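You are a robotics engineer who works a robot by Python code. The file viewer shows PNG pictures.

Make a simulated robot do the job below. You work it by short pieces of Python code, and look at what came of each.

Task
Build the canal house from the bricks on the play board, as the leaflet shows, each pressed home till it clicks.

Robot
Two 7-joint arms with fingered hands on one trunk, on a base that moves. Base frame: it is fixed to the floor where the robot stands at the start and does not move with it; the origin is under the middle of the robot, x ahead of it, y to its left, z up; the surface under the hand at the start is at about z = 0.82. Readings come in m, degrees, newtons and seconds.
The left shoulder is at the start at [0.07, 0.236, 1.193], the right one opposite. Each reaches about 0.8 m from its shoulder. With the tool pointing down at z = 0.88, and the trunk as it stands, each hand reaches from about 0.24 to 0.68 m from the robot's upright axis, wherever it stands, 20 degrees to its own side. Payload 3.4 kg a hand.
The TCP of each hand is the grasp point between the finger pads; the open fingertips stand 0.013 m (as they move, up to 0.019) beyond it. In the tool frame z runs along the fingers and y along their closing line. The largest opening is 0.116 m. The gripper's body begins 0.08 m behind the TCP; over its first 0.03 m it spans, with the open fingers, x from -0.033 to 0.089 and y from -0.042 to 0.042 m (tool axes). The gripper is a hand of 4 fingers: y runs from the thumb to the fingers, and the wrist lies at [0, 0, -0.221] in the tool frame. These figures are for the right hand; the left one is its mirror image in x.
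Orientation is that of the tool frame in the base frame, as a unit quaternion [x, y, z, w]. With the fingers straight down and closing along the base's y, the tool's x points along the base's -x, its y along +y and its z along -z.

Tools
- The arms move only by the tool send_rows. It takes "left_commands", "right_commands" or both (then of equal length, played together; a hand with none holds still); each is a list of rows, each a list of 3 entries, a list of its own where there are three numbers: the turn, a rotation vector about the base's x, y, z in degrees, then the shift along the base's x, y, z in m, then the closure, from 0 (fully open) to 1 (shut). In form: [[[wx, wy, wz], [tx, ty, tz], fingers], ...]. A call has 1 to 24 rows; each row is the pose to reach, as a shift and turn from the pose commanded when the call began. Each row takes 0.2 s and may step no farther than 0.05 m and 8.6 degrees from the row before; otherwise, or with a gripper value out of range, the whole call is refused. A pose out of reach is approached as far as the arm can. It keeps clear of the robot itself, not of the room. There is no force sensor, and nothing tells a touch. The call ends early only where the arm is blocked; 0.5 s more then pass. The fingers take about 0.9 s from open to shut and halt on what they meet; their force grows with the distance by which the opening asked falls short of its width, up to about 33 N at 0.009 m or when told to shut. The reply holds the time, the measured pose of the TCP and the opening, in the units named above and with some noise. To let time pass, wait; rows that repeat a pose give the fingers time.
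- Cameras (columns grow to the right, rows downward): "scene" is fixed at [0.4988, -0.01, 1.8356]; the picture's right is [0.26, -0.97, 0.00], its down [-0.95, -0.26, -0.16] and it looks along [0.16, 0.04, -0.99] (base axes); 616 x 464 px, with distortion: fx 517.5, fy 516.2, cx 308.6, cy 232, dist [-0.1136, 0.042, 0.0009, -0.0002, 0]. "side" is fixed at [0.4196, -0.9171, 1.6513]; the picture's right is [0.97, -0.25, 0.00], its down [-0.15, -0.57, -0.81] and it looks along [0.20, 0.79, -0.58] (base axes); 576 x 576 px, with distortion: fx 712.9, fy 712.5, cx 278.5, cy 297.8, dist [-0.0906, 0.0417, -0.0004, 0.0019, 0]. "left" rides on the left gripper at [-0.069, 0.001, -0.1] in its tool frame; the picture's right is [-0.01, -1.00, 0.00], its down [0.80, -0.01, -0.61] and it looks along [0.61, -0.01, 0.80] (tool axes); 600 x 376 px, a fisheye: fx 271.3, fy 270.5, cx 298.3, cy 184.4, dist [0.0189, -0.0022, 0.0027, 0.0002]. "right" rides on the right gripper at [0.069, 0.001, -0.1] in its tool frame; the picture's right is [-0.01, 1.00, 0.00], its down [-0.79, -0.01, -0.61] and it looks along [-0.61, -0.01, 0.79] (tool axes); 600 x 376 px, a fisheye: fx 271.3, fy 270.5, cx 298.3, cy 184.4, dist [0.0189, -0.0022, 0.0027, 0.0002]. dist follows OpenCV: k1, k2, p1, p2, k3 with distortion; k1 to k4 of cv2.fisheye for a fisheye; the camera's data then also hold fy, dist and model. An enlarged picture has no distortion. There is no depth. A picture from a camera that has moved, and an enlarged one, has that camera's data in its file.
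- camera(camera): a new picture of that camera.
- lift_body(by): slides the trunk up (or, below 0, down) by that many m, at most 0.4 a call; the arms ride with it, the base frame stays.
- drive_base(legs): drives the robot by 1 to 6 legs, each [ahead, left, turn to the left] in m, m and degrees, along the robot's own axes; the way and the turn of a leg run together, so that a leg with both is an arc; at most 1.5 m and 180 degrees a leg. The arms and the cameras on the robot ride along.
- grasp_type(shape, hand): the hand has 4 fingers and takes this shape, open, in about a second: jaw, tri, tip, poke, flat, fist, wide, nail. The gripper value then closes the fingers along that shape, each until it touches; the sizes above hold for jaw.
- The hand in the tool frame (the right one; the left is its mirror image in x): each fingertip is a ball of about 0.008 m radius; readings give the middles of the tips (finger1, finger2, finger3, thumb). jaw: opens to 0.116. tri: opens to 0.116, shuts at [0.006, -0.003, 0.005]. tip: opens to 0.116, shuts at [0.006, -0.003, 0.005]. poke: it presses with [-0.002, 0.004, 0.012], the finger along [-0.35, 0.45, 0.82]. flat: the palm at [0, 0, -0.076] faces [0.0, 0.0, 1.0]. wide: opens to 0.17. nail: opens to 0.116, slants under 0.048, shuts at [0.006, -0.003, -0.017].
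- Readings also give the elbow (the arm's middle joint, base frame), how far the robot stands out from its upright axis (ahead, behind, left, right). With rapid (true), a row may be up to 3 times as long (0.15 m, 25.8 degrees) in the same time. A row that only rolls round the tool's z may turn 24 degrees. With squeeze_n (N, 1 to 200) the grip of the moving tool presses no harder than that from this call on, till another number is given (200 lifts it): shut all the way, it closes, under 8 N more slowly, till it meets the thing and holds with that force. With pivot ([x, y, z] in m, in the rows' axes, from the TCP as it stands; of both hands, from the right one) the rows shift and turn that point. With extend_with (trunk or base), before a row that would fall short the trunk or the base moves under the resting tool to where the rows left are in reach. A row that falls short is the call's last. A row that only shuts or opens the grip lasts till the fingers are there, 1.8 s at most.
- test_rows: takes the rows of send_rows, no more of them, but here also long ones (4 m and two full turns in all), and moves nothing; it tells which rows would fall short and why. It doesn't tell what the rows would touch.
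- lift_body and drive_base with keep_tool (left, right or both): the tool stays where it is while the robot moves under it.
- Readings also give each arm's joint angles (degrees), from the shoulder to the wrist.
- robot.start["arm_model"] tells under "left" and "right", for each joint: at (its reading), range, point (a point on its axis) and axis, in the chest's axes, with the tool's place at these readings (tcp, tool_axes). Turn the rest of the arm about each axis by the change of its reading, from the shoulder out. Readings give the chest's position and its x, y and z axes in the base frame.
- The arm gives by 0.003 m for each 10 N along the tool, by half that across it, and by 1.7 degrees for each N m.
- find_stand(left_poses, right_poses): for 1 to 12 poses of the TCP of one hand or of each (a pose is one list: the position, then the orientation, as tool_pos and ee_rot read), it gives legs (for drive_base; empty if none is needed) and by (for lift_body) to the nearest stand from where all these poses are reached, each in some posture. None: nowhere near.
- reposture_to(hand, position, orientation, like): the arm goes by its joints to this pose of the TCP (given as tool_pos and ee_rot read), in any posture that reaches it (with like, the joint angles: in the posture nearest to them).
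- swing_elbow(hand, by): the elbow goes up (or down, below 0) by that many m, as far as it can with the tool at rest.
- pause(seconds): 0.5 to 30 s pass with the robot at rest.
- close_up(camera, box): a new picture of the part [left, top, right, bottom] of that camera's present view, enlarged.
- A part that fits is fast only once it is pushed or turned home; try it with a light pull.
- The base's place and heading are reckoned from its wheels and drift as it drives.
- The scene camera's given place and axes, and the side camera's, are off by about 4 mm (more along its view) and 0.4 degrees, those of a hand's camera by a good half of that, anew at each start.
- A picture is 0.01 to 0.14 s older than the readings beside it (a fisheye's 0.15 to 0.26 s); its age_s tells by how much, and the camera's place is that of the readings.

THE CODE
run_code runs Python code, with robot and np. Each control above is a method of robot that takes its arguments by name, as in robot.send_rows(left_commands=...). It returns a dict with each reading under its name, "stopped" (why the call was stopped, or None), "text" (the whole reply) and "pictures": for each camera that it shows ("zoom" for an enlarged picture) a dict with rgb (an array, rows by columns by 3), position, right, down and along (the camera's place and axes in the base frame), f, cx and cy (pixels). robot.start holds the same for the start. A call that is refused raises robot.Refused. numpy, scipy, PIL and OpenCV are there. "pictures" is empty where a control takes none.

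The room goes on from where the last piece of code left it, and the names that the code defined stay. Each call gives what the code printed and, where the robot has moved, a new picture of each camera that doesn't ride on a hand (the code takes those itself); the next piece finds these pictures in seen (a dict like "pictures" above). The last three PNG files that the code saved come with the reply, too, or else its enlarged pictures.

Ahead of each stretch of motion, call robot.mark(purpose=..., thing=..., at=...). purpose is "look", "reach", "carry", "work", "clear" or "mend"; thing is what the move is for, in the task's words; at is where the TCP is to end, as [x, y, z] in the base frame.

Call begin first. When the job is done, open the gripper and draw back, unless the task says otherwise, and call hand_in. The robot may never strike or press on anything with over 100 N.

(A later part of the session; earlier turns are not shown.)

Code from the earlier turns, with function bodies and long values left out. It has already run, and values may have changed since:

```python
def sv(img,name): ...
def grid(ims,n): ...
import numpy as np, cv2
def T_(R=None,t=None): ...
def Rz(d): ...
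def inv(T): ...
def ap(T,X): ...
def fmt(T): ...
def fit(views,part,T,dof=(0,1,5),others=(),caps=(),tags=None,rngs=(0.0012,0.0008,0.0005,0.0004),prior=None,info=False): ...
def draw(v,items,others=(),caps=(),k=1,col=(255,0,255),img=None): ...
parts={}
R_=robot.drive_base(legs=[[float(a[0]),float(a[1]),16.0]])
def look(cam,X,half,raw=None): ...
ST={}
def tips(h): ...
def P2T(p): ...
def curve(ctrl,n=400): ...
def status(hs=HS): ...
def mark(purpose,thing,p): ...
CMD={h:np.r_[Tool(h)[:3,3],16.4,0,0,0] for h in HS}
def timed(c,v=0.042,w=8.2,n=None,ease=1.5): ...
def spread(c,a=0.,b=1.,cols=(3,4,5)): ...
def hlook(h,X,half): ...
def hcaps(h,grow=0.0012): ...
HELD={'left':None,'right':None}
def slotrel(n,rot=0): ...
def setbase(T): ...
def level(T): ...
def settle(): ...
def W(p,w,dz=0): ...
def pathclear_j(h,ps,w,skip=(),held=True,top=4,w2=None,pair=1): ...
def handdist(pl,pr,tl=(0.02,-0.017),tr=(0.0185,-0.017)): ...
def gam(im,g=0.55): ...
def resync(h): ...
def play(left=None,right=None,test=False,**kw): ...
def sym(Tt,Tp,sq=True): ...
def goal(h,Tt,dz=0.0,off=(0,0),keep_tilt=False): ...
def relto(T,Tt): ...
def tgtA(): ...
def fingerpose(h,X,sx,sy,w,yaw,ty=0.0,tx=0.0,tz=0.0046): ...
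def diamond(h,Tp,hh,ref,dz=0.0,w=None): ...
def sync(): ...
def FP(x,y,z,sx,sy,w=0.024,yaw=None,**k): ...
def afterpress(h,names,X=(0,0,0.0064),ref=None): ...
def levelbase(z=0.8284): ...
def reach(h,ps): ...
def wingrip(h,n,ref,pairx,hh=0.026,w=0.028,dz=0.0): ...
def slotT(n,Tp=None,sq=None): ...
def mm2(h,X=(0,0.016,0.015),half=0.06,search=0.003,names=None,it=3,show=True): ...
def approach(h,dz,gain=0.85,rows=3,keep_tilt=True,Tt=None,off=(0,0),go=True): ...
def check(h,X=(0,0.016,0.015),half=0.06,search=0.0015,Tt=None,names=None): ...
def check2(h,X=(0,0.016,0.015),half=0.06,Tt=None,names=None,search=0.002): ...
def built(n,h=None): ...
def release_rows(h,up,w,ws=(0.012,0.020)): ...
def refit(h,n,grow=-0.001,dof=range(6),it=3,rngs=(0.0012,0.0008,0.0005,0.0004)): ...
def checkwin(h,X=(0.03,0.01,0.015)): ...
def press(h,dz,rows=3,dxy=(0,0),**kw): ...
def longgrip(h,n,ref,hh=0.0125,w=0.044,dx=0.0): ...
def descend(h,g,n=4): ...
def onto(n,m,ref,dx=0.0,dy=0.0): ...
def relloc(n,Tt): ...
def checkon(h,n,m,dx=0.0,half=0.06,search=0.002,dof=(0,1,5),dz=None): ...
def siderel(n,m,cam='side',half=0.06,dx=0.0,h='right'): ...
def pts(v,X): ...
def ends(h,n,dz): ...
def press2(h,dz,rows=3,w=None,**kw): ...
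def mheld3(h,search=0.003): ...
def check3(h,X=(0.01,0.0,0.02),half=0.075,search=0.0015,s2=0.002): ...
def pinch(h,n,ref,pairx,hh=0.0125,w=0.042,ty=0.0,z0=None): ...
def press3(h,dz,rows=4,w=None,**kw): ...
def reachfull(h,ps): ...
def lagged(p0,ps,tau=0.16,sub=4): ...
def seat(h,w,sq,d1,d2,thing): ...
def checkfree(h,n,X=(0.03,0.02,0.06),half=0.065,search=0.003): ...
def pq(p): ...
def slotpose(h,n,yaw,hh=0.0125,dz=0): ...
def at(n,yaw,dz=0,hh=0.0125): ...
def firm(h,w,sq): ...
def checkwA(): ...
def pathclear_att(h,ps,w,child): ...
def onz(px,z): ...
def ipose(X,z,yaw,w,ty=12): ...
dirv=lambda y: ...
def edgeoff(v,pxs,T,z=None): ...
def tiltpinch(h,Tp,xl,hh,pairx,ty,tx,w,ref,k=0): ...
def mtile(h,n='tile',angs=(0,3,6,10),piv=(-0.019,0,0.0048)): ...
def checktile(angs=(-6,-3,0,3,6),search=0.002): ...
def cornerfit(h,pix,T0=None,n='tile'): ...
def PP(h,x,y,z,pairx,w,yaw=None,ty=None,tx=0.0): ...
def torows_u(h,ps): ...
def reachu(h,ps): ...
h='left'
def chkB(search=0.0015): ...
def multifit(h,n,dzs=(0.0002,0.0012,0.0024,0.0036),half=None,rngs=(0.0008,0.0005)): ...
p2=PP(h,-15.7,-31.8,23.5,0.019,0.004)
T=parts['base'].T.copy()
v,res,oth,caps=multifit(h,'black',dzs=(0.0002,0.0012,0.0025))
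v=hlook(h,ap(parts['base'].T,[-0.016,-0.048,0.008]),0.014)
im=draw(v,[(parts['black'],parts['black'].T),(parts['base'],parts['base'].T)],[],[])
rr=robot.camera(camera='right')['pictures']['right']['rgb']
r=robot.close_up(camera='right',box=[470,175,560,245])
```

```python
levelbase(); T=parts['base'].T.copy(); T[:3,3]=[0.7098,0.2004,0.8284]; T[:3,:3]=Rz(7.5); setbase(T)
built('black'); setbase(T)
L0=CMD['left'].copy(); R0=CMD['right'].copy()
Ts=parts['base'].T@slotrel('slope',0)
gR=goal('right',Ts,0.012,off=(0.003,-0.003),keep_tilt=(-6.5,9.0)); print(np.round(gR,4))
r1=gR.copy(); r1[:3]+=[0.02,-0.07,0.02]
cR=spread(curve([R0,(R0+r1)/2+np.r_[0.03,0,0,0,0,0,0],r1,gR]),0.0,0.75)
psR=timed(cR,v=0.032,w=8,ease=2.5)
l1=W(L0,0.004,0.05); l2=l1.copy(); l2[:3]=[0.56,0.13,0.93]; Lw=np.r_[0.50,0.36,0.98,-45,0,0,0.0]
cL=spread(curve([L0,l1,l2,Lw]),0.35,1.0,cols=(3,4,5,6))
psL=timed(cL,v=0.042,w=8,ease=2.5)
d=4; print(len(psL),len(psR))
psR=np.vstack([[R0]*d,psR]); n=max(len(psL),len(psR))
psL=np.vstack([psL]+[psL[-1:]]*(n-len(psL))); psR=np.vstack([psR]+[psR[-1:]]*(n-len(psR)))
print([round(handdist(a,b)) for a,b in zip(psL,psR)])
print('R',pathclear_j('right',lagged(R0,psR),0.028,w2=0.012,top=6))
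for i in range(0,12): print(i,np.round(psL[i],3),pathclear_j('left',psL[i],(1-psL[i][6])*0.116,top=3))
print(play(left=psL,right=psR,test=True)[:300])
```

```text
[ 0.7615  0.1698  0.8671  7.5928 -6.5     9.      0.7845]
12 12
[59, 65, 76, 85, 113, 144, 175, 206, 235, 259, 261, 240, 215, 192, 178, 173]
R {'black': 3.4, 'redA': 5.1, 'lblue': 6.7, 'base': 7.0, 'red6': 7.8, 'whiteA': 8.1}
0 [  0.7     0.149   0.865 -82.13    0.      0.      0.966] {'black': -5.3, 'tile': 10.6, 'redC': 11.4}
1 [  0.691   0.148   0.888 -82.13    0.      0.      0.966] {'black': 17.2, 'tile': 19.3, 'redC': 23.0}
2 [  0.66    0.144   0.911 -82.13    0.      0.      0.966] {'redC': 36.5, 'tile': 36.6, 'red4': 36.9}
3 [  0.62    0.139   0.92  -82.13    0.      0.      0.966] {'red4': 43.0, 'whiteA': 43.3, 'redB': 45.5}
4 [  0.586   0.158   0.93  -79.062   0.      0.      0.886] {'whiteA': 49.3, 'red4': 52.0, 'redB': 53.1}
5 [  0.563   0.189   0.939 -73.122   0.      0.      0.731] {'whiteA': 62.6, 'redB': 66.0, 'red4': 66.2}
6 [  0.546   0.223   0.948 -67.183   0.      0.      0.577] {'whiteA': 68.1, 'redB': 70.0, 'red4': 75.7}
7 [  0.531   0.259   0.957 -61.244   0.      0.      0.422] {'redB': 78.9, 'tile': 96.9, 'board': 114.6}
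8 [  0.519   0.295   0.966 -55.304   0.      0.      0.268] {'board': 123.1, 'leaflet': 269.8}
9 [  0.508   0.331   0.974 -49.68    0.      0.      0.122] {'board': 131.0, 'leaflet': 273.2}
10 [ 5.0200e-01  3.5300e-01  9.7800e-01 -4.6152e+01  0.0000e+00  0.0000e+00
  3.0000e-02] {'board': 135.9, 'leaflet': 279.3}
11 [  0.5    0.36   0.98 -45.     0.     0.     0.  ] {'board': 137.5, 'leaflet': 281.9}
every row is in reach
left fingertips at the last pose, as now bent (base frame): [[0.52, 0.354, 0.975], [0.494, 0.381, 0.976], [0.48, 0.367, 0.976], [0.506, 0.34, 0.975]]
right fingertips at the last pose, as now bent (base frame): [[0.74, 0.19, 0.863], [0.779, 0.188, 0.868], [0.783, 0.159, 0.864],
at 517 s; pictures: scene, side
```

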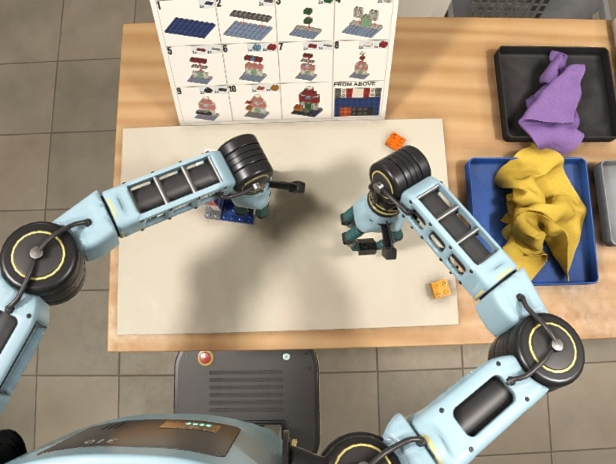

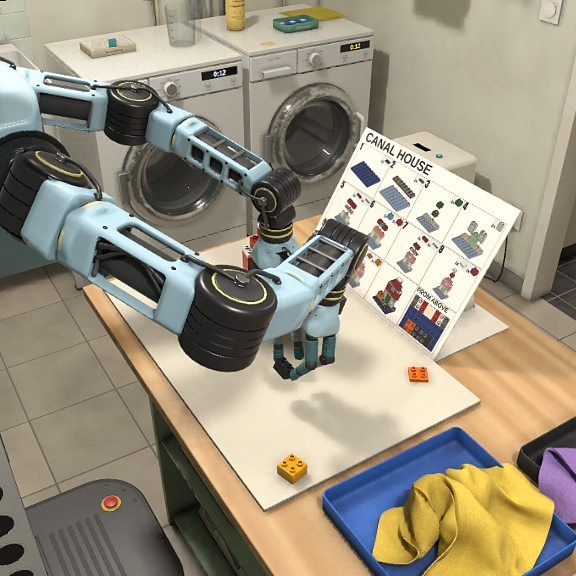

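```python
gR=goal('right',Ts,0.012,off=(0.005,-0.004),keep_tilt=(-6.5,9.0))
r1=gR.copy(); r1[:3]+=[0.02,-0.07,0.02]
cR=spread(curve([R0,(R0+r1)/2+np.r_[0.03,0,0,0,0,0,0],r1,gR]),0.0,0.75)
psR=timed(cR,v=0.032,w=8,ease=2.5)
La=W(L0,0.004,0.020); l1=W(L0,0.004,0.06)
cL=spread(curve([La,l1,l2,Lw]),0.35,1.0,cols=(3,4,5,6))
psL=np.vstack([W(L0,0.004,0.008),La,timed(cL,v=0.042,w=8,ease=2)])
psR=np.vstack([[R0]*4,psR]); n=max(len(psL),len(psR))
psL=np.vstack([psL]+[psL[-1:]]*(n-len(psL))); psR=np.vstack([psR]+[psR[-1:]]*(n-len(psR)))
hd=[round(handdist(a,b)) for a,b in zip(psL,psR)]; print(hd)
print('R',pathclear_j('right',lagged(R0,psR),0.028,w2=0.012,top=4))
assert min(hd)>40
mark('carry','black slope brick',goal('right',Ts,0,keep_tilt=(-6.5,9.0)))
play(left=psL,right=psR,squeeze_n=8); settle(); status()
h='right'
def chkS(search=0.0015,s2=0.002):
    mheld3(h,s2); sync(); mm2(h,X=(0.005,-0.01,0.02),half=0.07,search=search); print('rel',fmt(relto(parts['slope'].T,parts['base'].T@slotrel('slope',0))))
    v=look('side',ap(parts['base'].T,[0.01,-0.01,0.04]),0.07)
    return grid([ST['img','slope'],ST['img','model'],gam(v.rgb,0.6)],3)
sv(chkS(0.004),'a.png')
```

```text
[59, 63, 67, 75, 81, 88, 117, 147, 173, 193, 208, 211, 209, 194, 180, 175]
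R {'black': 5.4, 'redA': 6.1, 'base': 7.0, 'lblue': 8.5}
left t 522.0 at [500.1 361.  979.3] [-45.18   0.17  -0.07] err [ 0.1  1.  -0.7] [-0.18  0.17 -0.07] open 0.1156 q [94.3, 56.6, -105.0, 131.8, -96.0, 80.0, -76.1]
   tips [[-18.8, 65.9, 5.3], [19.4, 66.4, 4.7], [19.1, -65.6, 5.0], [-19.4, -65.6, 5.2]]
right t 522.0 at [762.8 168.7 865.6] [ 7.4  -6.3   9.17] err [-0.75 -0.39 -1.44] [-0.19  0.2   0.17] open 0.0265 q [60.1, 25.5, -75.9, 76.2, -116.6, 72.9, 147.3]
   tips [[18.6, 20.7, 4.9], [-18.8, 17.5, 3.2], [-18.7, -16.6, 2.3], [19.3, -22.8, 5.5]]
right slope d [ 0.    0.   -0.01] xyz   750.92   169.64   847.01  yaw    8.41 pitch   0.25 roll   8.19 n 221/222 med 0.39
   in tool xyz    14.65    -0.67    18.64  yaw -179.75 pitch  -6.79 roll 179.22 moved [ 0.  0. -0.]
right model d [ 0. -0.  0.] xyz   710.49   199.68   828.54  yaw    7.68 pitch  -0.13 roll  -0.07 n 1732/1766 med 0.32
rel xyz     4.10    -3.19    11.95  yaw    0.74 pitch   0.37 roll   8.26
at 522 s; pictures: scene, side, a.png
```

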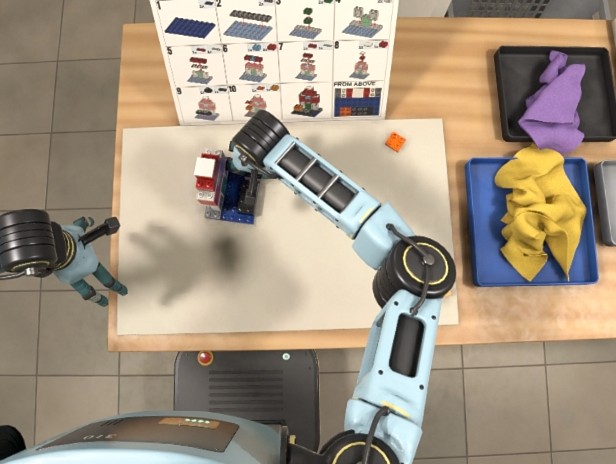

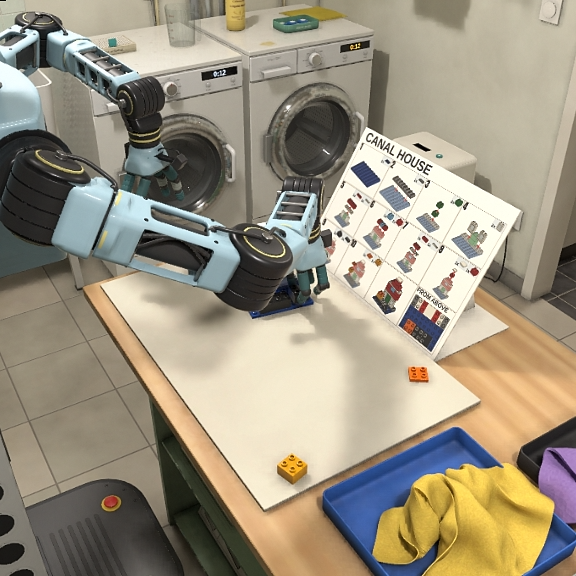

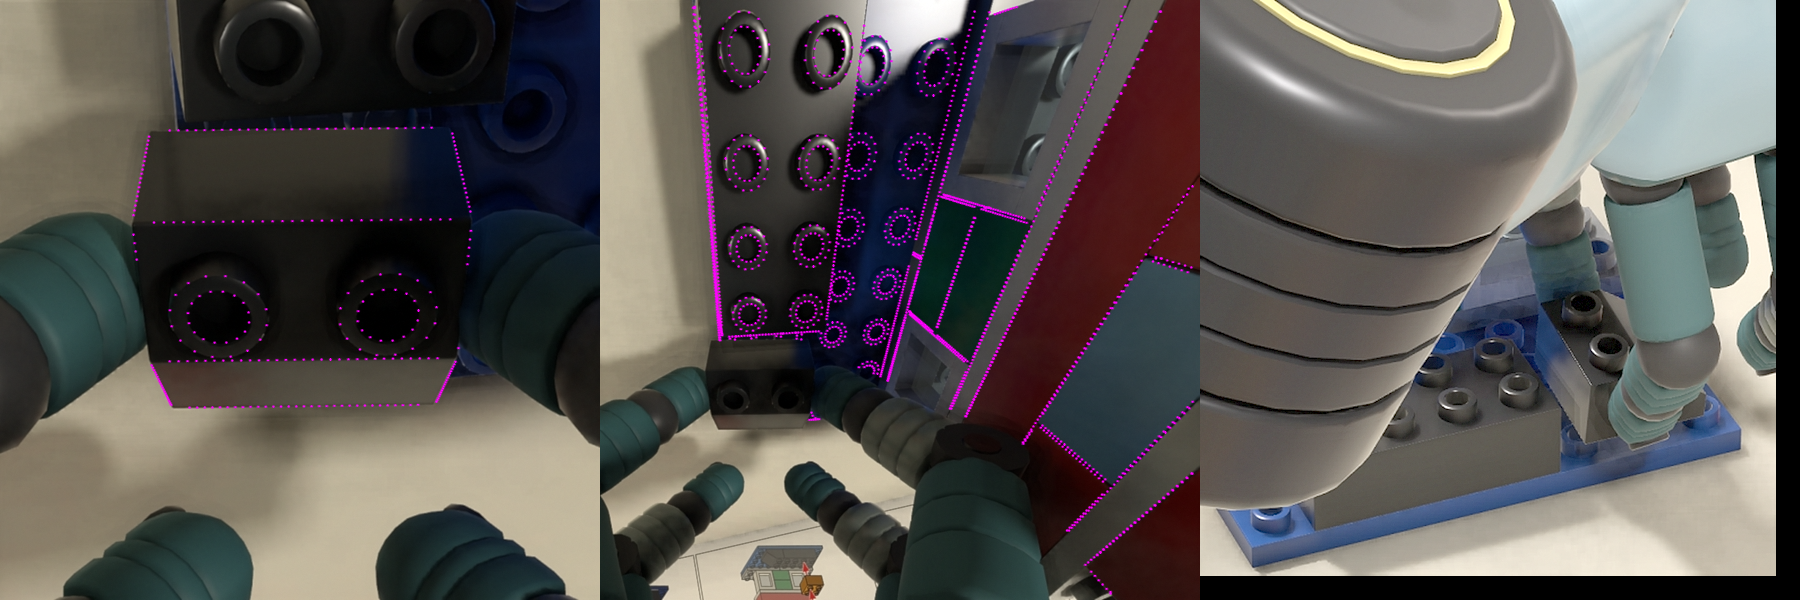

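```python
print(pathclear_j('right',CMD['right'],0.028,w2=0.018,top=4))
K=ap(P2T(CMD[h]),np.array([0.019,-0.050,-0.043]))
print(np.round(ap(inv(parts['base'].T),K)*1000,1))
v=hlook(h,K,0.03)
r=robot.camera(camera='left')['pictures']['left']['rgb']
v2=look('scene',K,0.05)
sv(grid([gam(v.rgb,0.45),gam(v2.rgb,0.6),r],3),'a.png')
```

```text
{'black': 4.5, 'redA': 5.0, 'base': 6.4, 'lblue': 7.3}
[ 25.8 -93.6  70.6]
at 522 s; pictures: a.png
```

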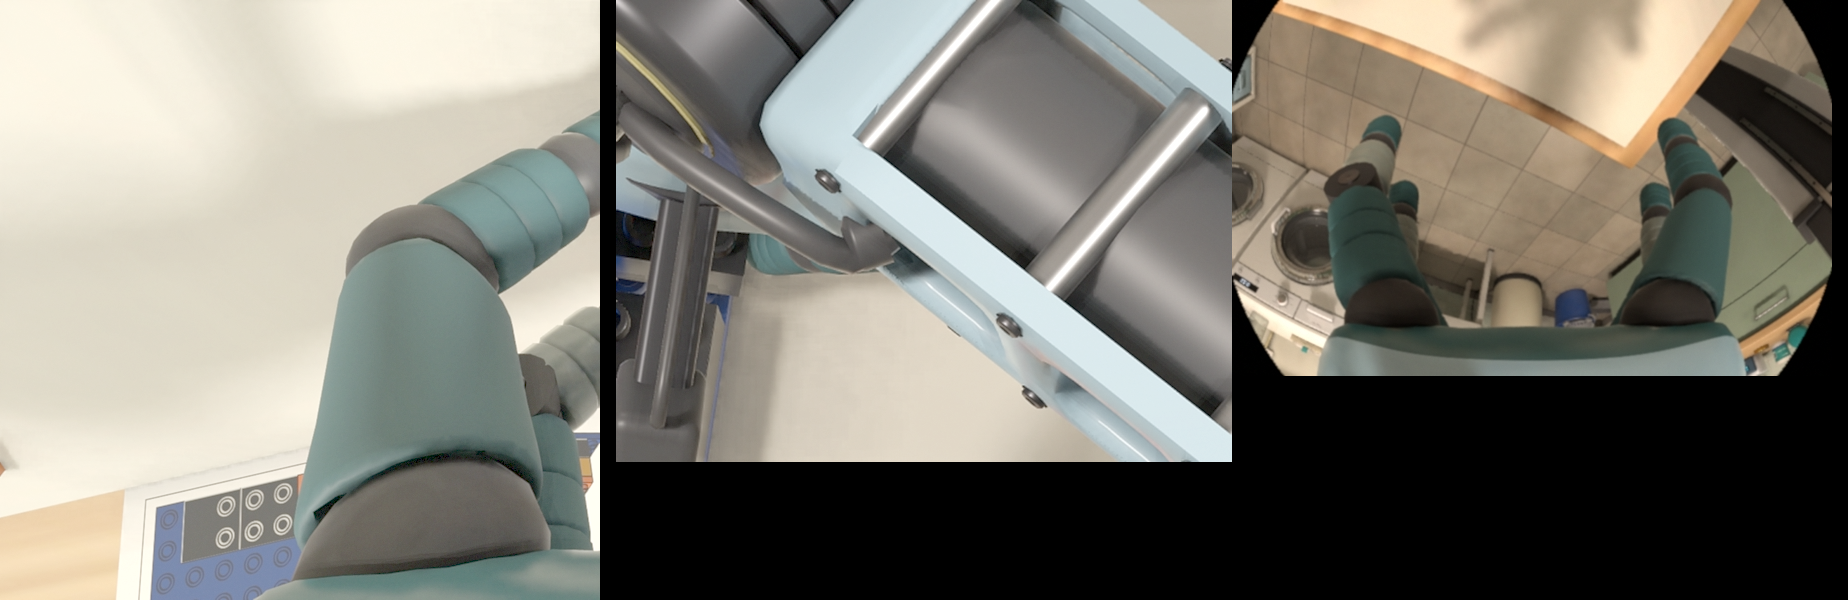

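```python
K=ap(P2T(CMD[h]),np.array([0.019,0.052,-0.043]))
print(np.round(ap(inv(parts['base'].T),K)*1000,1))
v=hlook(h,K,0.035)
v2=look('scene',K,0.05)
sv(grid([gam(v.rgb,0.45),gam(v2.rgb,0.6)],2),'a.png')
```

```text
[24.2  7.1 86.6]
at 522 s; pictures: a.png
```

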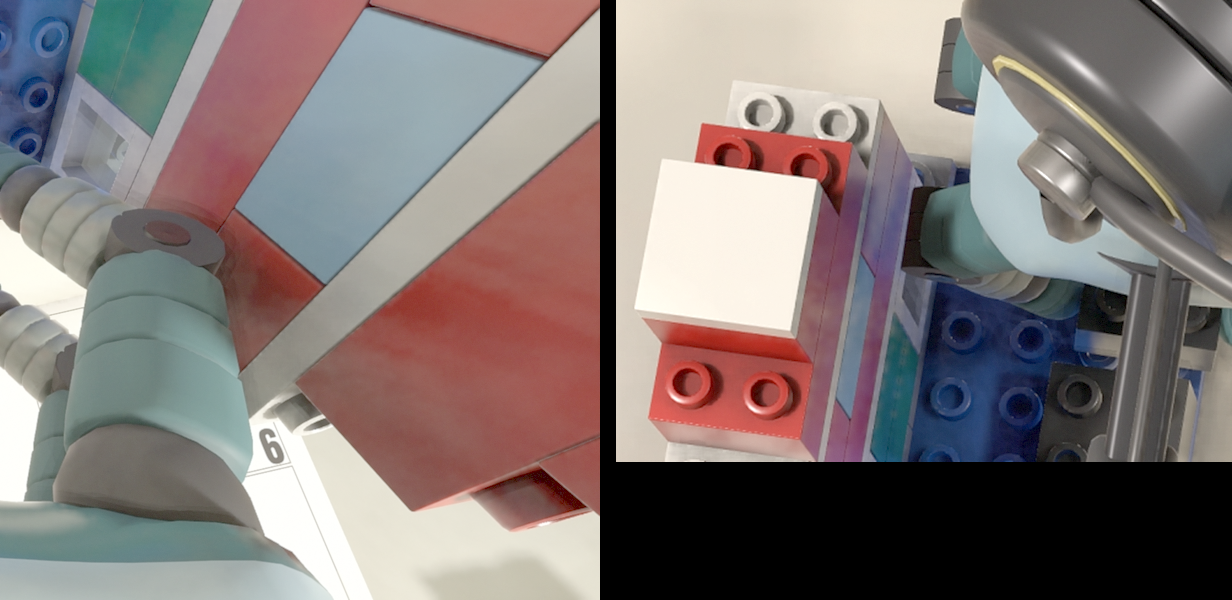

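```python
TS=lambda: parts['base'].T@slotrel('slope',0)
approach(h,0.0075,gain=0.9,Tt=TS(),off=(0.0004,0.0))
sv(chkS(),'a.png'); print(pathclear_j('right',CMD['right'],0.028,w2=0.018,top=4))
```

```text
right t 523.8 at [759.8 170.7 863.3] [ 7.36 -6.24  9.11] err [-0.16 -0.81  0.72] [-0.48  0.26  0.11] open 0.0258 q [59.7, 25.4, -76.2, 76.4, -117.0, 72.5, 147.7]
   tips [[18.7, 21.5, 5.4], [-19.1, 16.1, 3.2], [-18.9, -14.8, 4.1], [19.3, -23.0, 5.5]]
right slope d [-0.02 -0.    0.02] xyz   747.55   172.17   842.28  yaw    8.78 pitch   0.18 roll   8.67 n 199/201 med 0.32
   in tool xyz    14.38    -0.61    18.95  yaw -179.88 pitch  -6.74 roll 179.72 moved [-0.02 -0.03  0.13]
right model d [0. 0. 0.] xyz   709.62   200.72   828.35  yaw    7.93 pitch  -0.12 roll  -0.10 n 1767/1807 med 0.34
rel xyz     1.66    -1.53     7.40  yaw    0.85 pitch   0.30 roll   8.78
{'black': 2.1, 'base': 2.6, 'redA': 3.5, 'red6': 4.3}
at 524 s; pictures: scene, side, a.png
```

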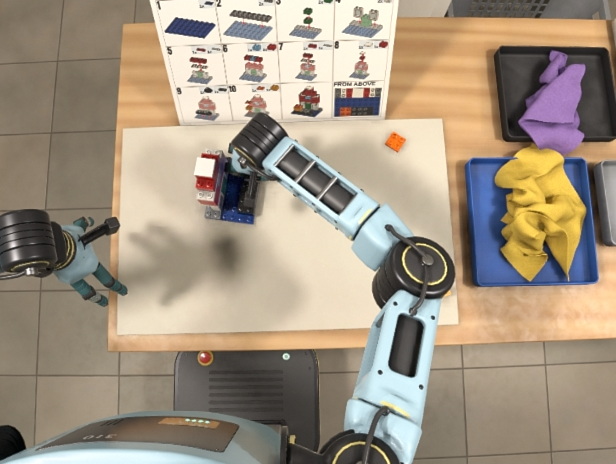

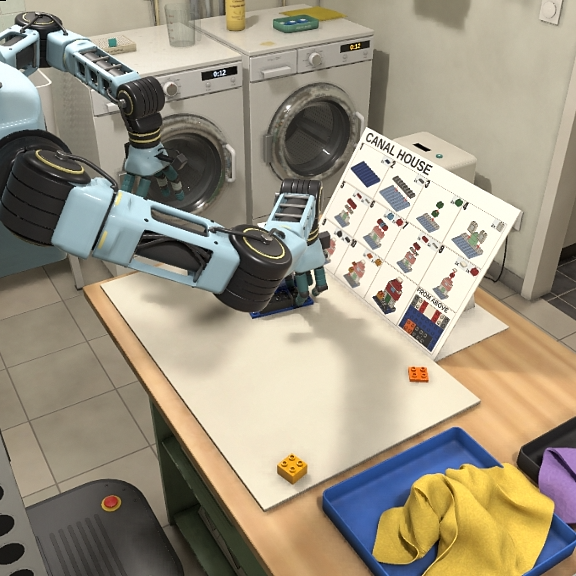

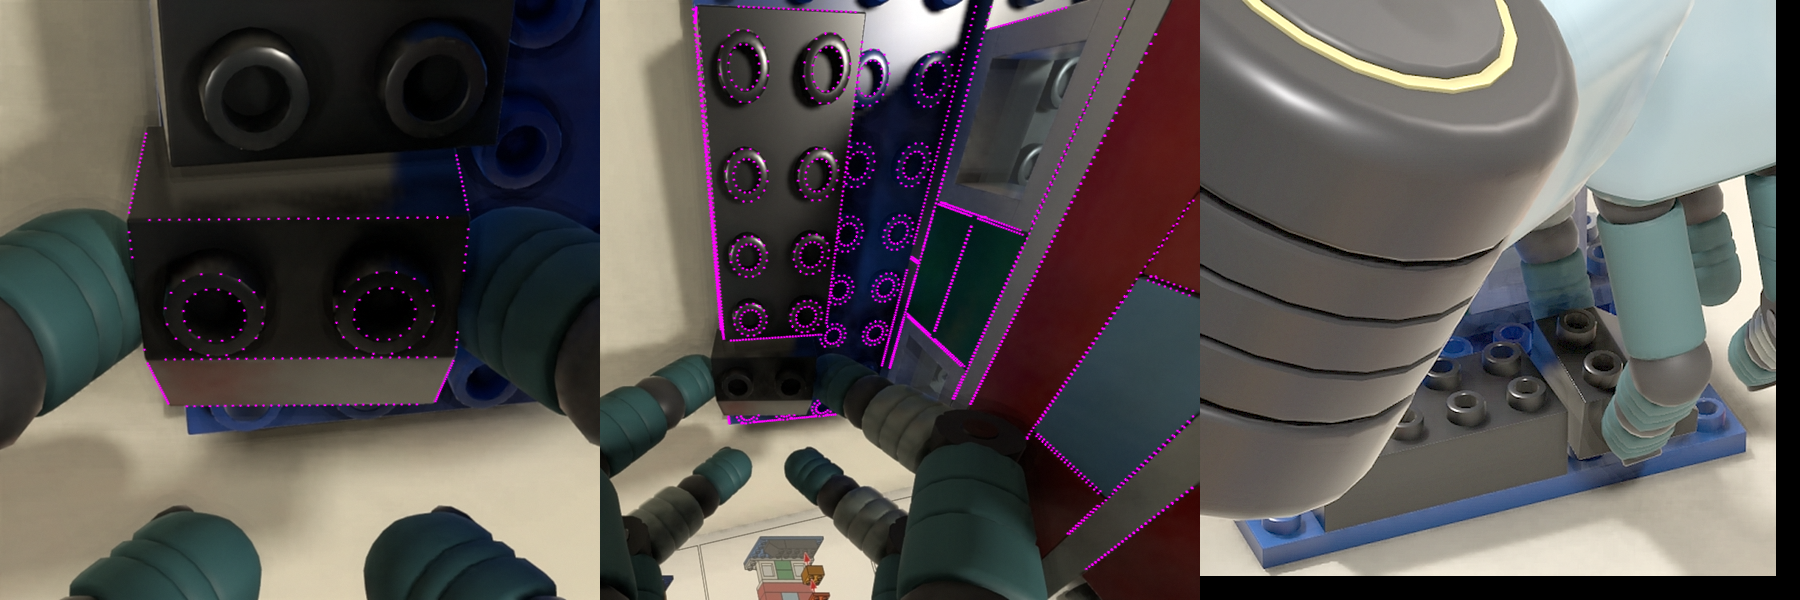

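```python
from scipy.spatial.transform import Rotation as RR
def Rx_(a): return RR.from_euler('x',a,degrees=True).as_matrix()
def goalS(dz,roll,off=(0,0)):
    Tt=level(TS())@T_(Rx_(roll)); Tt[2,3]=TS()[2,3]
    return goal(h,Tt,dz,off=off,keep_tilt=False)
g=goalS(0.0066,8.7,off=(0.0001,0)); print(np.round(g-CMD[h],4))
g[:2]=CMD[h][:2]+0.92*(g[:2]-CMD[h][:2])
play(right=timed(np.array([CMD[h],g]),n=2)); settle(); status([h])
sv(chkS(),'a.png'); print(pathclear_j('right',CMD['right'],0.028,w2=0.018,top=4))
```

```text
[-1.800e-03  1.100e-03 -8.000e-04 -8.489e-01 -1.768e-01  3.210e-02
  0.000e+00]
right t 525.3 at [757.  173.7 861.3] [ 6.9  -6.18  9.17] err [-1.31  1.16 -0.58] [-0.09  0.49  0.14] open 0.0258 q [59.5, 25.3, -76.3, 76.7, -117.4, 72.5, 148.7]
   tips [[18.8, 21.1, 5.1], [-18.9, 18.3, 5.1], [-18.8, -16.5, 4.1], [19.3, -23.0, 5.5]]
right slope d [-0. -0.  0.] xyz   746.23   173.50   841.35  yaw    7.68 pitch  -0.71 roll   9.07 n 192/196 med 0.30
   in tool xyz    14.11    -0.54    19.12  yaw -179.74 pitch  -6.00 roll -179.94 moved [-0.  0.  0.]
right model d [-0. -0. -0.] xyz   710.46   201.26   828.72  yaw    7.58 pitch  -0.38 roll   0.03 n 1782/1833 med 0.38
rel xyz    -0.12    -0.23     6.04  yaw    0.10 pitch  -0.33 roll   9.03
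{'black': 0.4, 'redA': 2.0, 'red6': 2.6, 'lblue': 2.7}
at 525 s; pictures: scene, side, a.png
```

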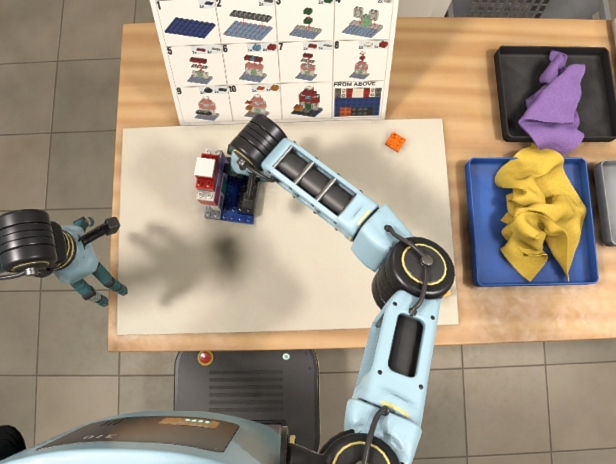

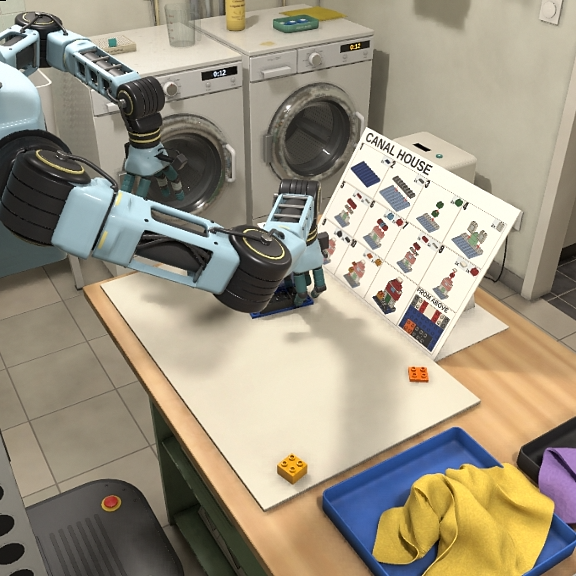

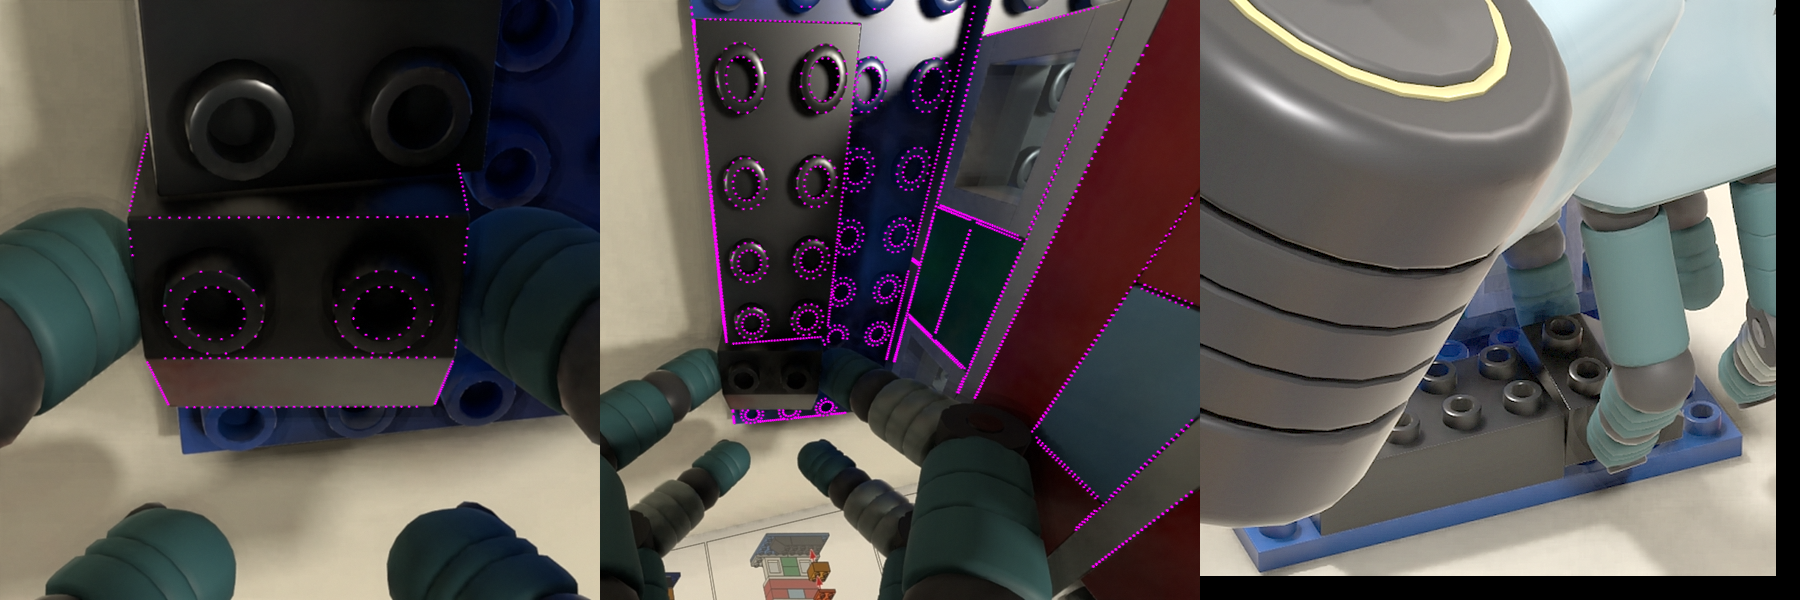

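```python
g=CMD[h].copy(); g[2]-=0.0028; g[:2]+=(Rz(7.5)@[0.0002,0.0,0])[:2]
play(right=timed(np.array([CMD[h],g]),n=2)); settle(); status([h])
sv(chkS(),'a.png'); print(pathclear_j('right',CMD['right'],0.028,w2=0.018,top=4))
print((ap(inv(parts['slope'].T)@P2T(CMD[h]),tips(h))*1000).round(1).tolist())
```

```text
right t 526.9 at [757.9 171.2 860.2] [ 6.86 -6.14  9.05] err [-0.52 -1.33  1.14] [-0.13  0.53  0.02] open 0.0257 q [59.4, 25.1, -76.3, 76.1, -117.3, 72.3, 148.3]
   tips [[18.8, 21.1, 5.1], [-19.0, 16.5, 4.2], [-19.2, -16.3, 2.8], [19.0, -21.9, 4.6]]
right slope d [ 0.01  0.   -0.01] xyz   745.93   173.72   838.64  yaw    7.91 pitch   0.64 roll   8.31 n 187/190 med 0.29
   in tool xyz    14.57    -0.27    19.02  yaw -179.76 pitch  -7.37 roll 179.31 moved [-0.04 -0.01  0.06]
right model d [ 0. -0.  0.] xyz   709.69   201.11   827.27  yaw    7.59 pitch  -0.40 roll   0.01 n 1797/1840 med 0.39
rel xyz     0.38     0.07     4.75  yaw    0.31 pitch   1.03 roll   8.30
{'black': 1.0, 'redA': 2.0, 'red6': 2.2, 'base': 2.4}
[[-6.1, 21.2, 13.5], [31.3, 16.7, 19.2], [31.5, -16.1, 20.2], [-6.1, -21.8, 13.5]]
at 527 s; pictures: scene, side, a.png
```

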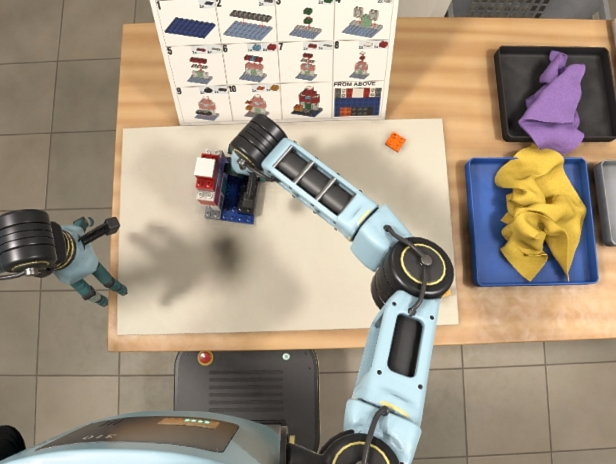

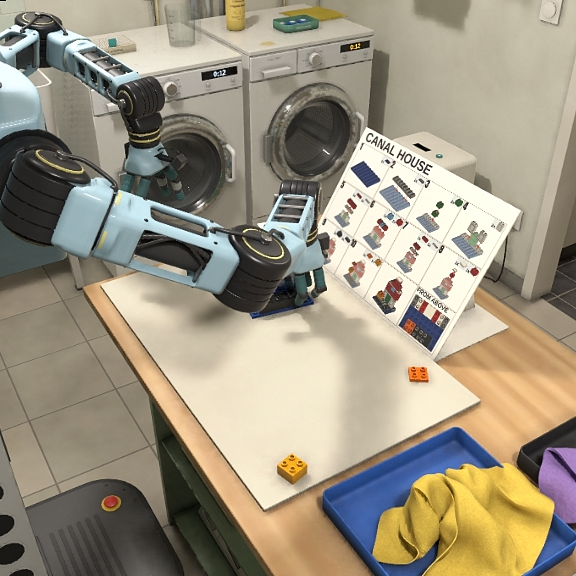

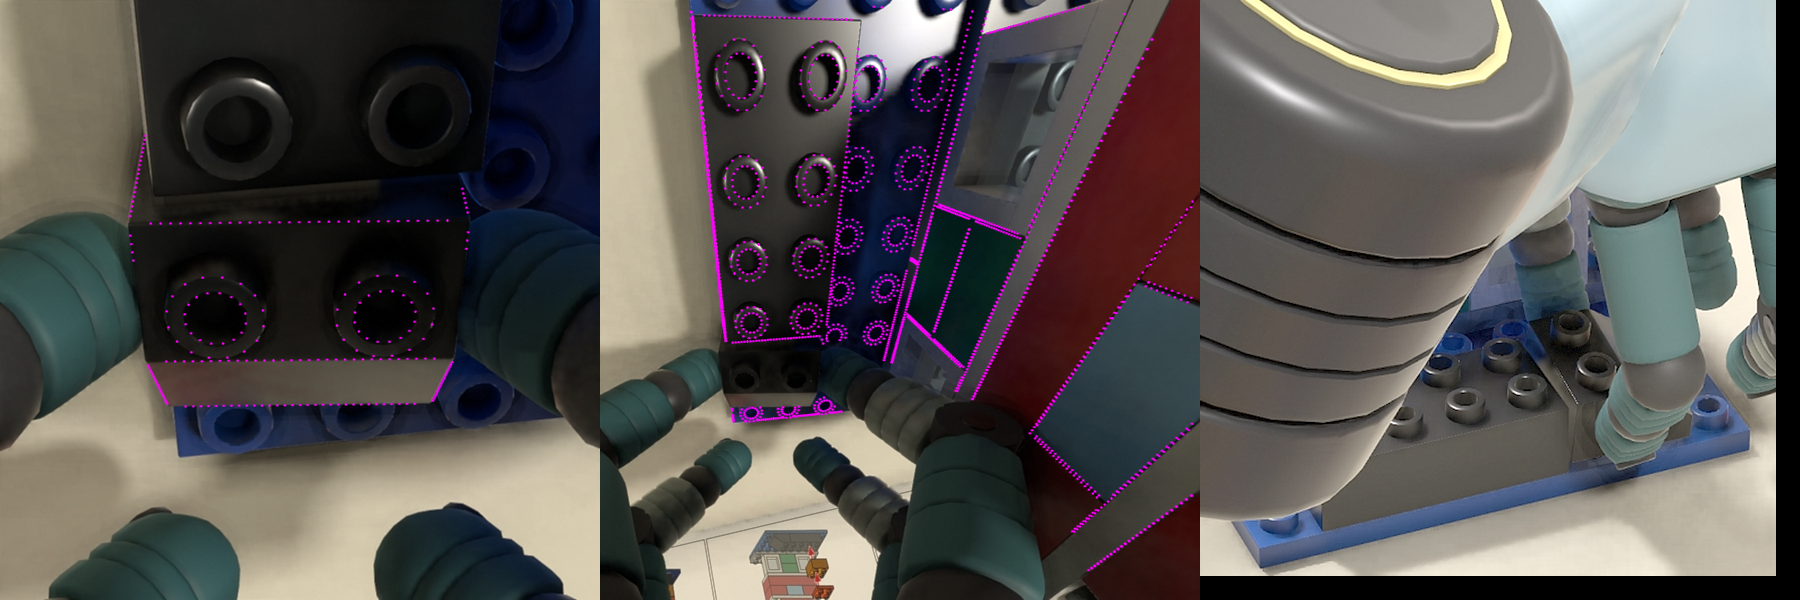

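```python
Tp=level(TS()); Tp[2,3]=TS()[2,3]+0.0037+0.0006
g=tiltpinch('right',Tp,-0.0040,0.0122,0.019,-6.5,12.5,0.036,8); g[3]-=1.0
g[:3]+=ap(Tp,[-0.004,0,0.0122])-ap(P2T(g),[0.019,0,0.0046])
print(np.round(g-CMD[h],4)); c=CMD[h].copy()
ps=[W(c+(g-c)*0.3,0.030),W(c+(g-c)*0.65,0.036),g]
for p in ps: print(pathclear_j('right',p,(1-p[6])*0.116,top=3,held=False))
print((ap(inv(Tp)@P2T(g),[[0.019,0.026,0.005],[0.019,-0.026,0.005]])*1000).round(1))
play(right=ps,squeeze_n=8); settle(); status([h])
HELD[h]=None; parts['slope'].T=Tp
mm2(h,X=(0.005,-0.01,0.02),half=0.07,search=0.002)
v,res,oth,caps=multifit(h,'slope',dzs=(0.003,0.004,0.005))
parts['slope'].T=res[1][0]; print((ap(inv(parts['slope'].T)@P2T(CMD[h]),tips(h))*1000).round(1).tolist())
v2=look('side',ap(parts['base'].T,[0.02,-0.03,0.02]),0.045)
sv(grid([gam(draw(v,[(parts['slope'],res[1][0])],oth,caps),0.6),ST['img','model'],gam(v2.rgb,0.6)],3),'a.png')
```

```text
[ 1.5000e-03  1.7000e-03 -2.0000e-03 -3.9720e-01  1.7680e-01  3.4679e+00
 -9.4800e-02]
{'redA': 2.1, 'red6': 2.3, 'lblue': 3.4}
{'redA': 1.6, 'red6': 1.9, 'lblue': 3.3}
{'redA': 2.2, 'red6': 2.5, 'lblue': 4.0}
[[ -4.1  25.5  17.4]
 [ -3.8 -25.3   6.2]]
right t 528.6 at [760.4 174.  857.7] [ 6.41 -6.41 12.59] err [ 0.45 -0.25  0.74] [-0.18  0.09  0.09] open 0.0351 q [58.0, 26.6, -75.0, 76.8, -116.2, 69.1, 146.8]
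   tips [[20.1, 25.6, 4.9], [-19.0, 26.2, 5.1], [-19.6, -25.8, 4.4], [19.3, -25.7, 5.0]]
right model d [0. 0. 0.] xyz   709.39   200.70   827.64  yaw    7.58 pitch   0.01 roll  -0.10 n 1777/1830 med 0.32
0.003 xyz     1.58     0.58     2.92  yaw    1.16 pitch  -3.09 roll   0.57 {'n': 138, 'nvis': 231, 'med': 0.9030342275857575}
0.004 xyz     2.24     0.65     2.38  yaw    1.22 pitch  -2.44 roll   0.39 {'n': 143, 'nvis': 232, 'med': 1.0902733407010732}
0.005 xyz    -0.68    -0.13     5.92  yaw   -2.62 pitch   1.19 roll   3.97 {'n': 170, 'nvis': 221, 'med': 0.7111575130218966}
[[-5.8, 25.0, 19.1], [33.2, 24.2, 21.9], [32.5, -26.8, 11.7], [-6.2, -25.1, 8.4]]
at 529 s; pictures: scene, side, a.png
```

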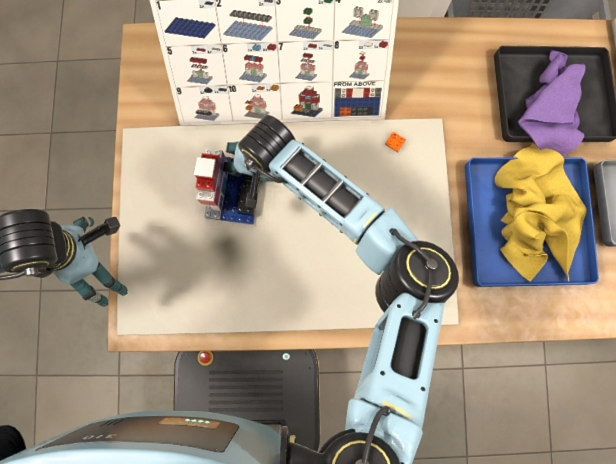

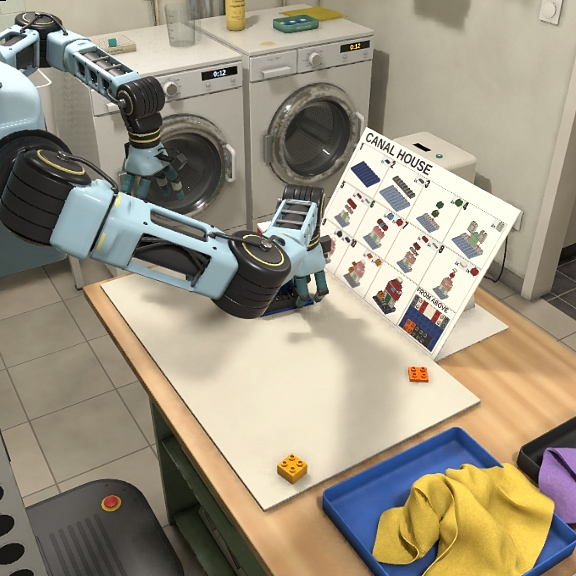

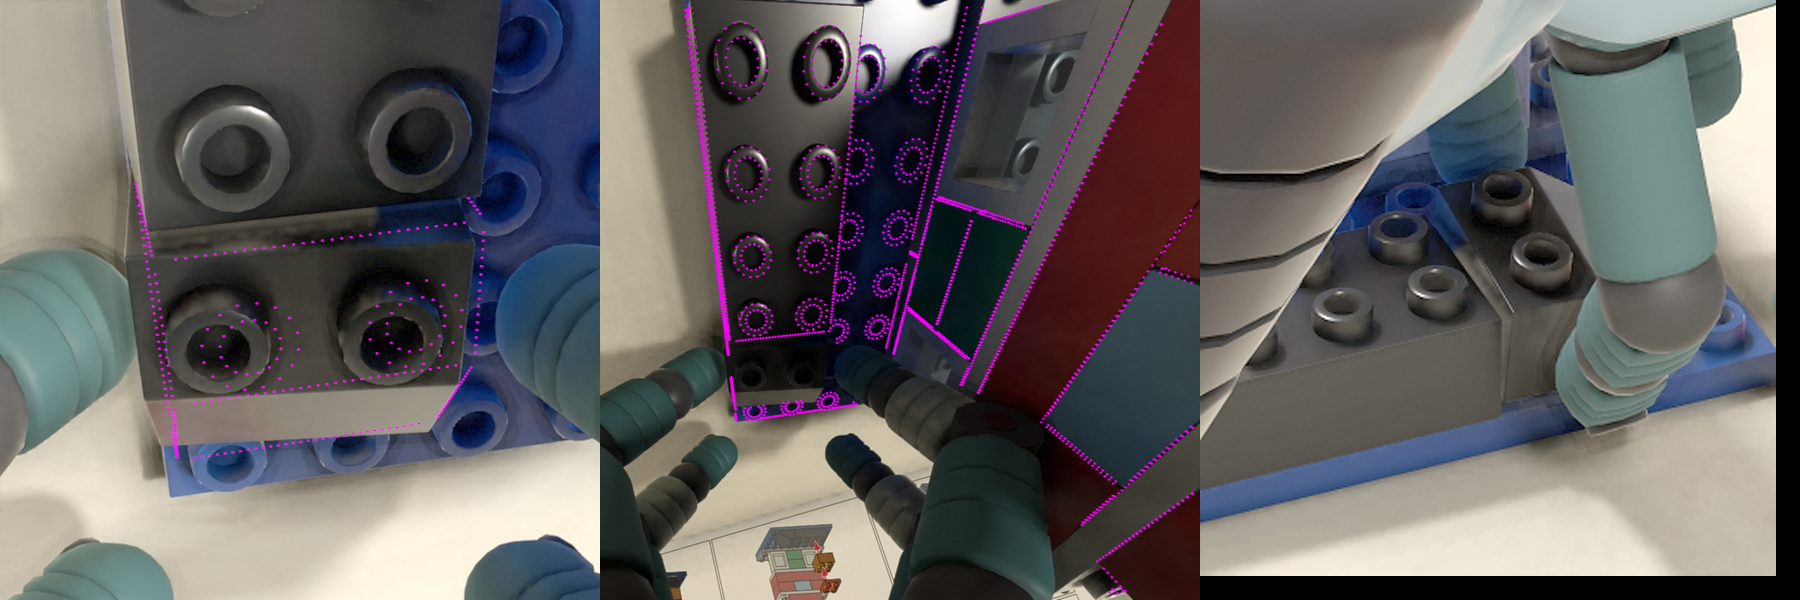

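```python
def fitS(starts=((0.0047,8),(0.0042,5),(0.0038,2),(0.0037,0))):
    Tk=TS(); v=hlook(h,ap(Tk,[0,0,0.013]),0.03); oth=[parts[m] for m in parts if m!='slope']; caps=hcaps(h); res=[]
    for dz,ro in starts:
        T=Tk@T_(Rx_(ro),[0,0,dz])
        for i in range(4): T,st,ms=fit([v],parts['slope'],T,dof=range(6),others=oth,caps=caps,info=True,rngs=(0.001,0.0005))
        print(dz,ro,fmt(relto(T,Tk)),st); res.append((st['n']/(0.2+st['med']),T))
    T=max(res,key=lambda x:x[0])[1]; parts['slope'].T=T
    print((ap(inv(T)@P2T(CMD[h]),tips(h))*1000).round(1).tolist())
    v2=look('side',ap(parts['base'].T,[0.02,-0.03,0.02]),0.045)
    return grid([gam(draw(v,[(parts['slope'],T)],oth,caps),0.6),gam(v2.rgb,0.6)],2)
sv(fitS(),'a.png')
```

```text
0.0047 8 xyz     0.30     0.11     4.62  yaw    0.05 pitch   0.67 roll   7.77 {'n': 206, 'nvis': 208, 'med': 0.3600082621910496}
0.0042 5 xyz     0.31     0.12     4.62  yaw    0.06 pitch   0.67 roll   7.77 {'n': 206, 'nvis': 208, 'med': 0.37058244237484517}
0.0038 2 xyz    -0.72    -0.14     5.93  yaw   -2.66 pitch   1.18 roll   4.00 {'n': 170, 'nvis': 220, 'med': 0.7811347633303853}
0.0037 0 xyz    -0.71    -0.13     5.92  yaw   -2.67 pitch   1.19 roll   4.00 {'n': 171, 'nvis': 220, 'med': 0.7619298868128066}
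[[-5.4, 27.3, 13.2], [33.4, 27.9, 18.0], [34.4, -24.0, 14.4], [-4.1, -23.8, 8.9]]
at 529 s; pictures: a.png
```

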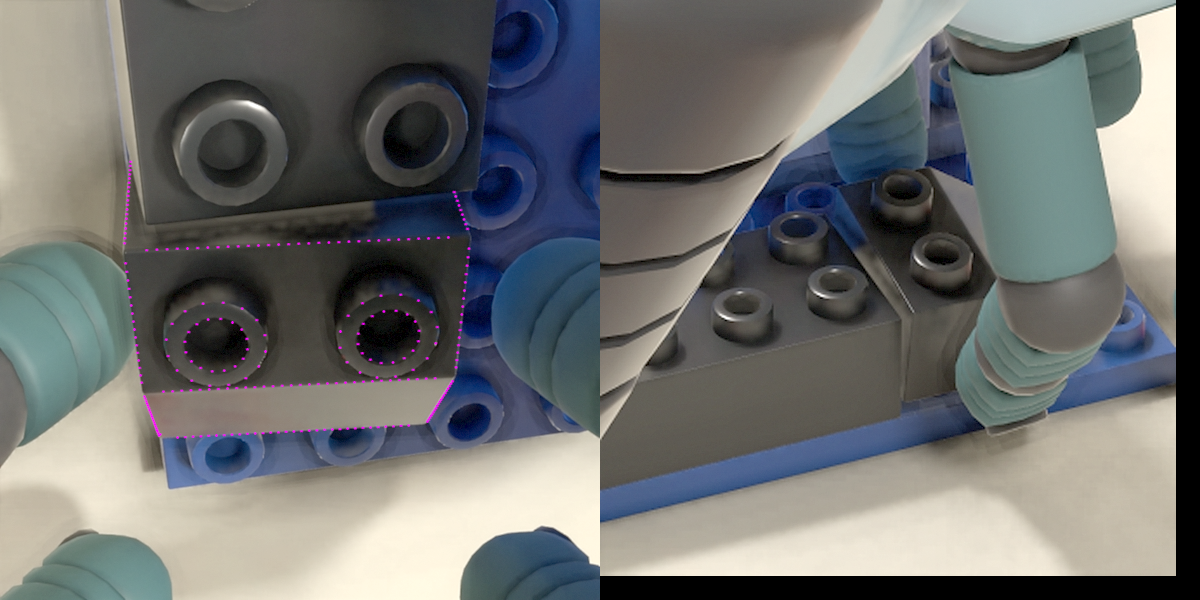

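```python
c=CMD[h].copy(); mark('work','black slope brick',W(c,0.025,-0.01))
play(right=[W(c,0.032),W(c,0.029),W(c,0.025),W(c,0.025)],squeeze_n=8); settle(); status([h])
mm2(h,X=(0.005,-0.01,0.02),half=0.07,search=0.002)
sv(fitS(),'a.png')
```

```text
right t 530.3 at [760.5 173.6 857.7] [ 6.43 -6.4  12.56] err [ 0.54 -0.56  0.73] [-0.16  0.1   0.06] open 0.0264 q [58.0, 26.6, -75.0, 76.8, -116.2, 69.1, 146.8]
   tips [[18.8, 22.0, 3.4], [-19.0, 11.6, 1.5], [-19.4, -10.3, 1.8], [18.1, -22.3, 4.2]]
right model d [ 0. -0. -0.] xyz   709.34   201.04   827.64  yaw    7.56 pitch  -0.00 roll  -0.09 n 1767/1805 med 0.32
0.0047 8 xyz     1.09     0.36     3.09  yaw    2.43 pitch   0.22 roll   6.51 {'n': 163, 'nvis': 195, 'med': 0.6345902639768204}
0.0042 5 xyz    -0.78    -0.53     5.50  yaw   -0.03 pitch   0.79 roll   2.70 {'n': 208, 'nvis': 209, 'med': 0.47410668760938934}
0.0038 2 xyz     0.26     0.16     4.16  yaw    0.04 pitch   0.51 roll   3.32 {'n': 208, 'nvis': 211, 'med': 0.40442923059095487}
0.0037 0 xyz     0.26     0.16     4.15  yaw    0.04 pitch   0.51 roll   3.32 {'n': 208, 'nvis': 211, 'med': 0.39376352066295855}
[[-4.2, 22.1, 16.8], [33.2, 11.1, 21.7], [33.8, -10.5, 17.9], [-3.0, -21.5, 9.0]]
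at 530 s; pictures: scene, side, a.png
```

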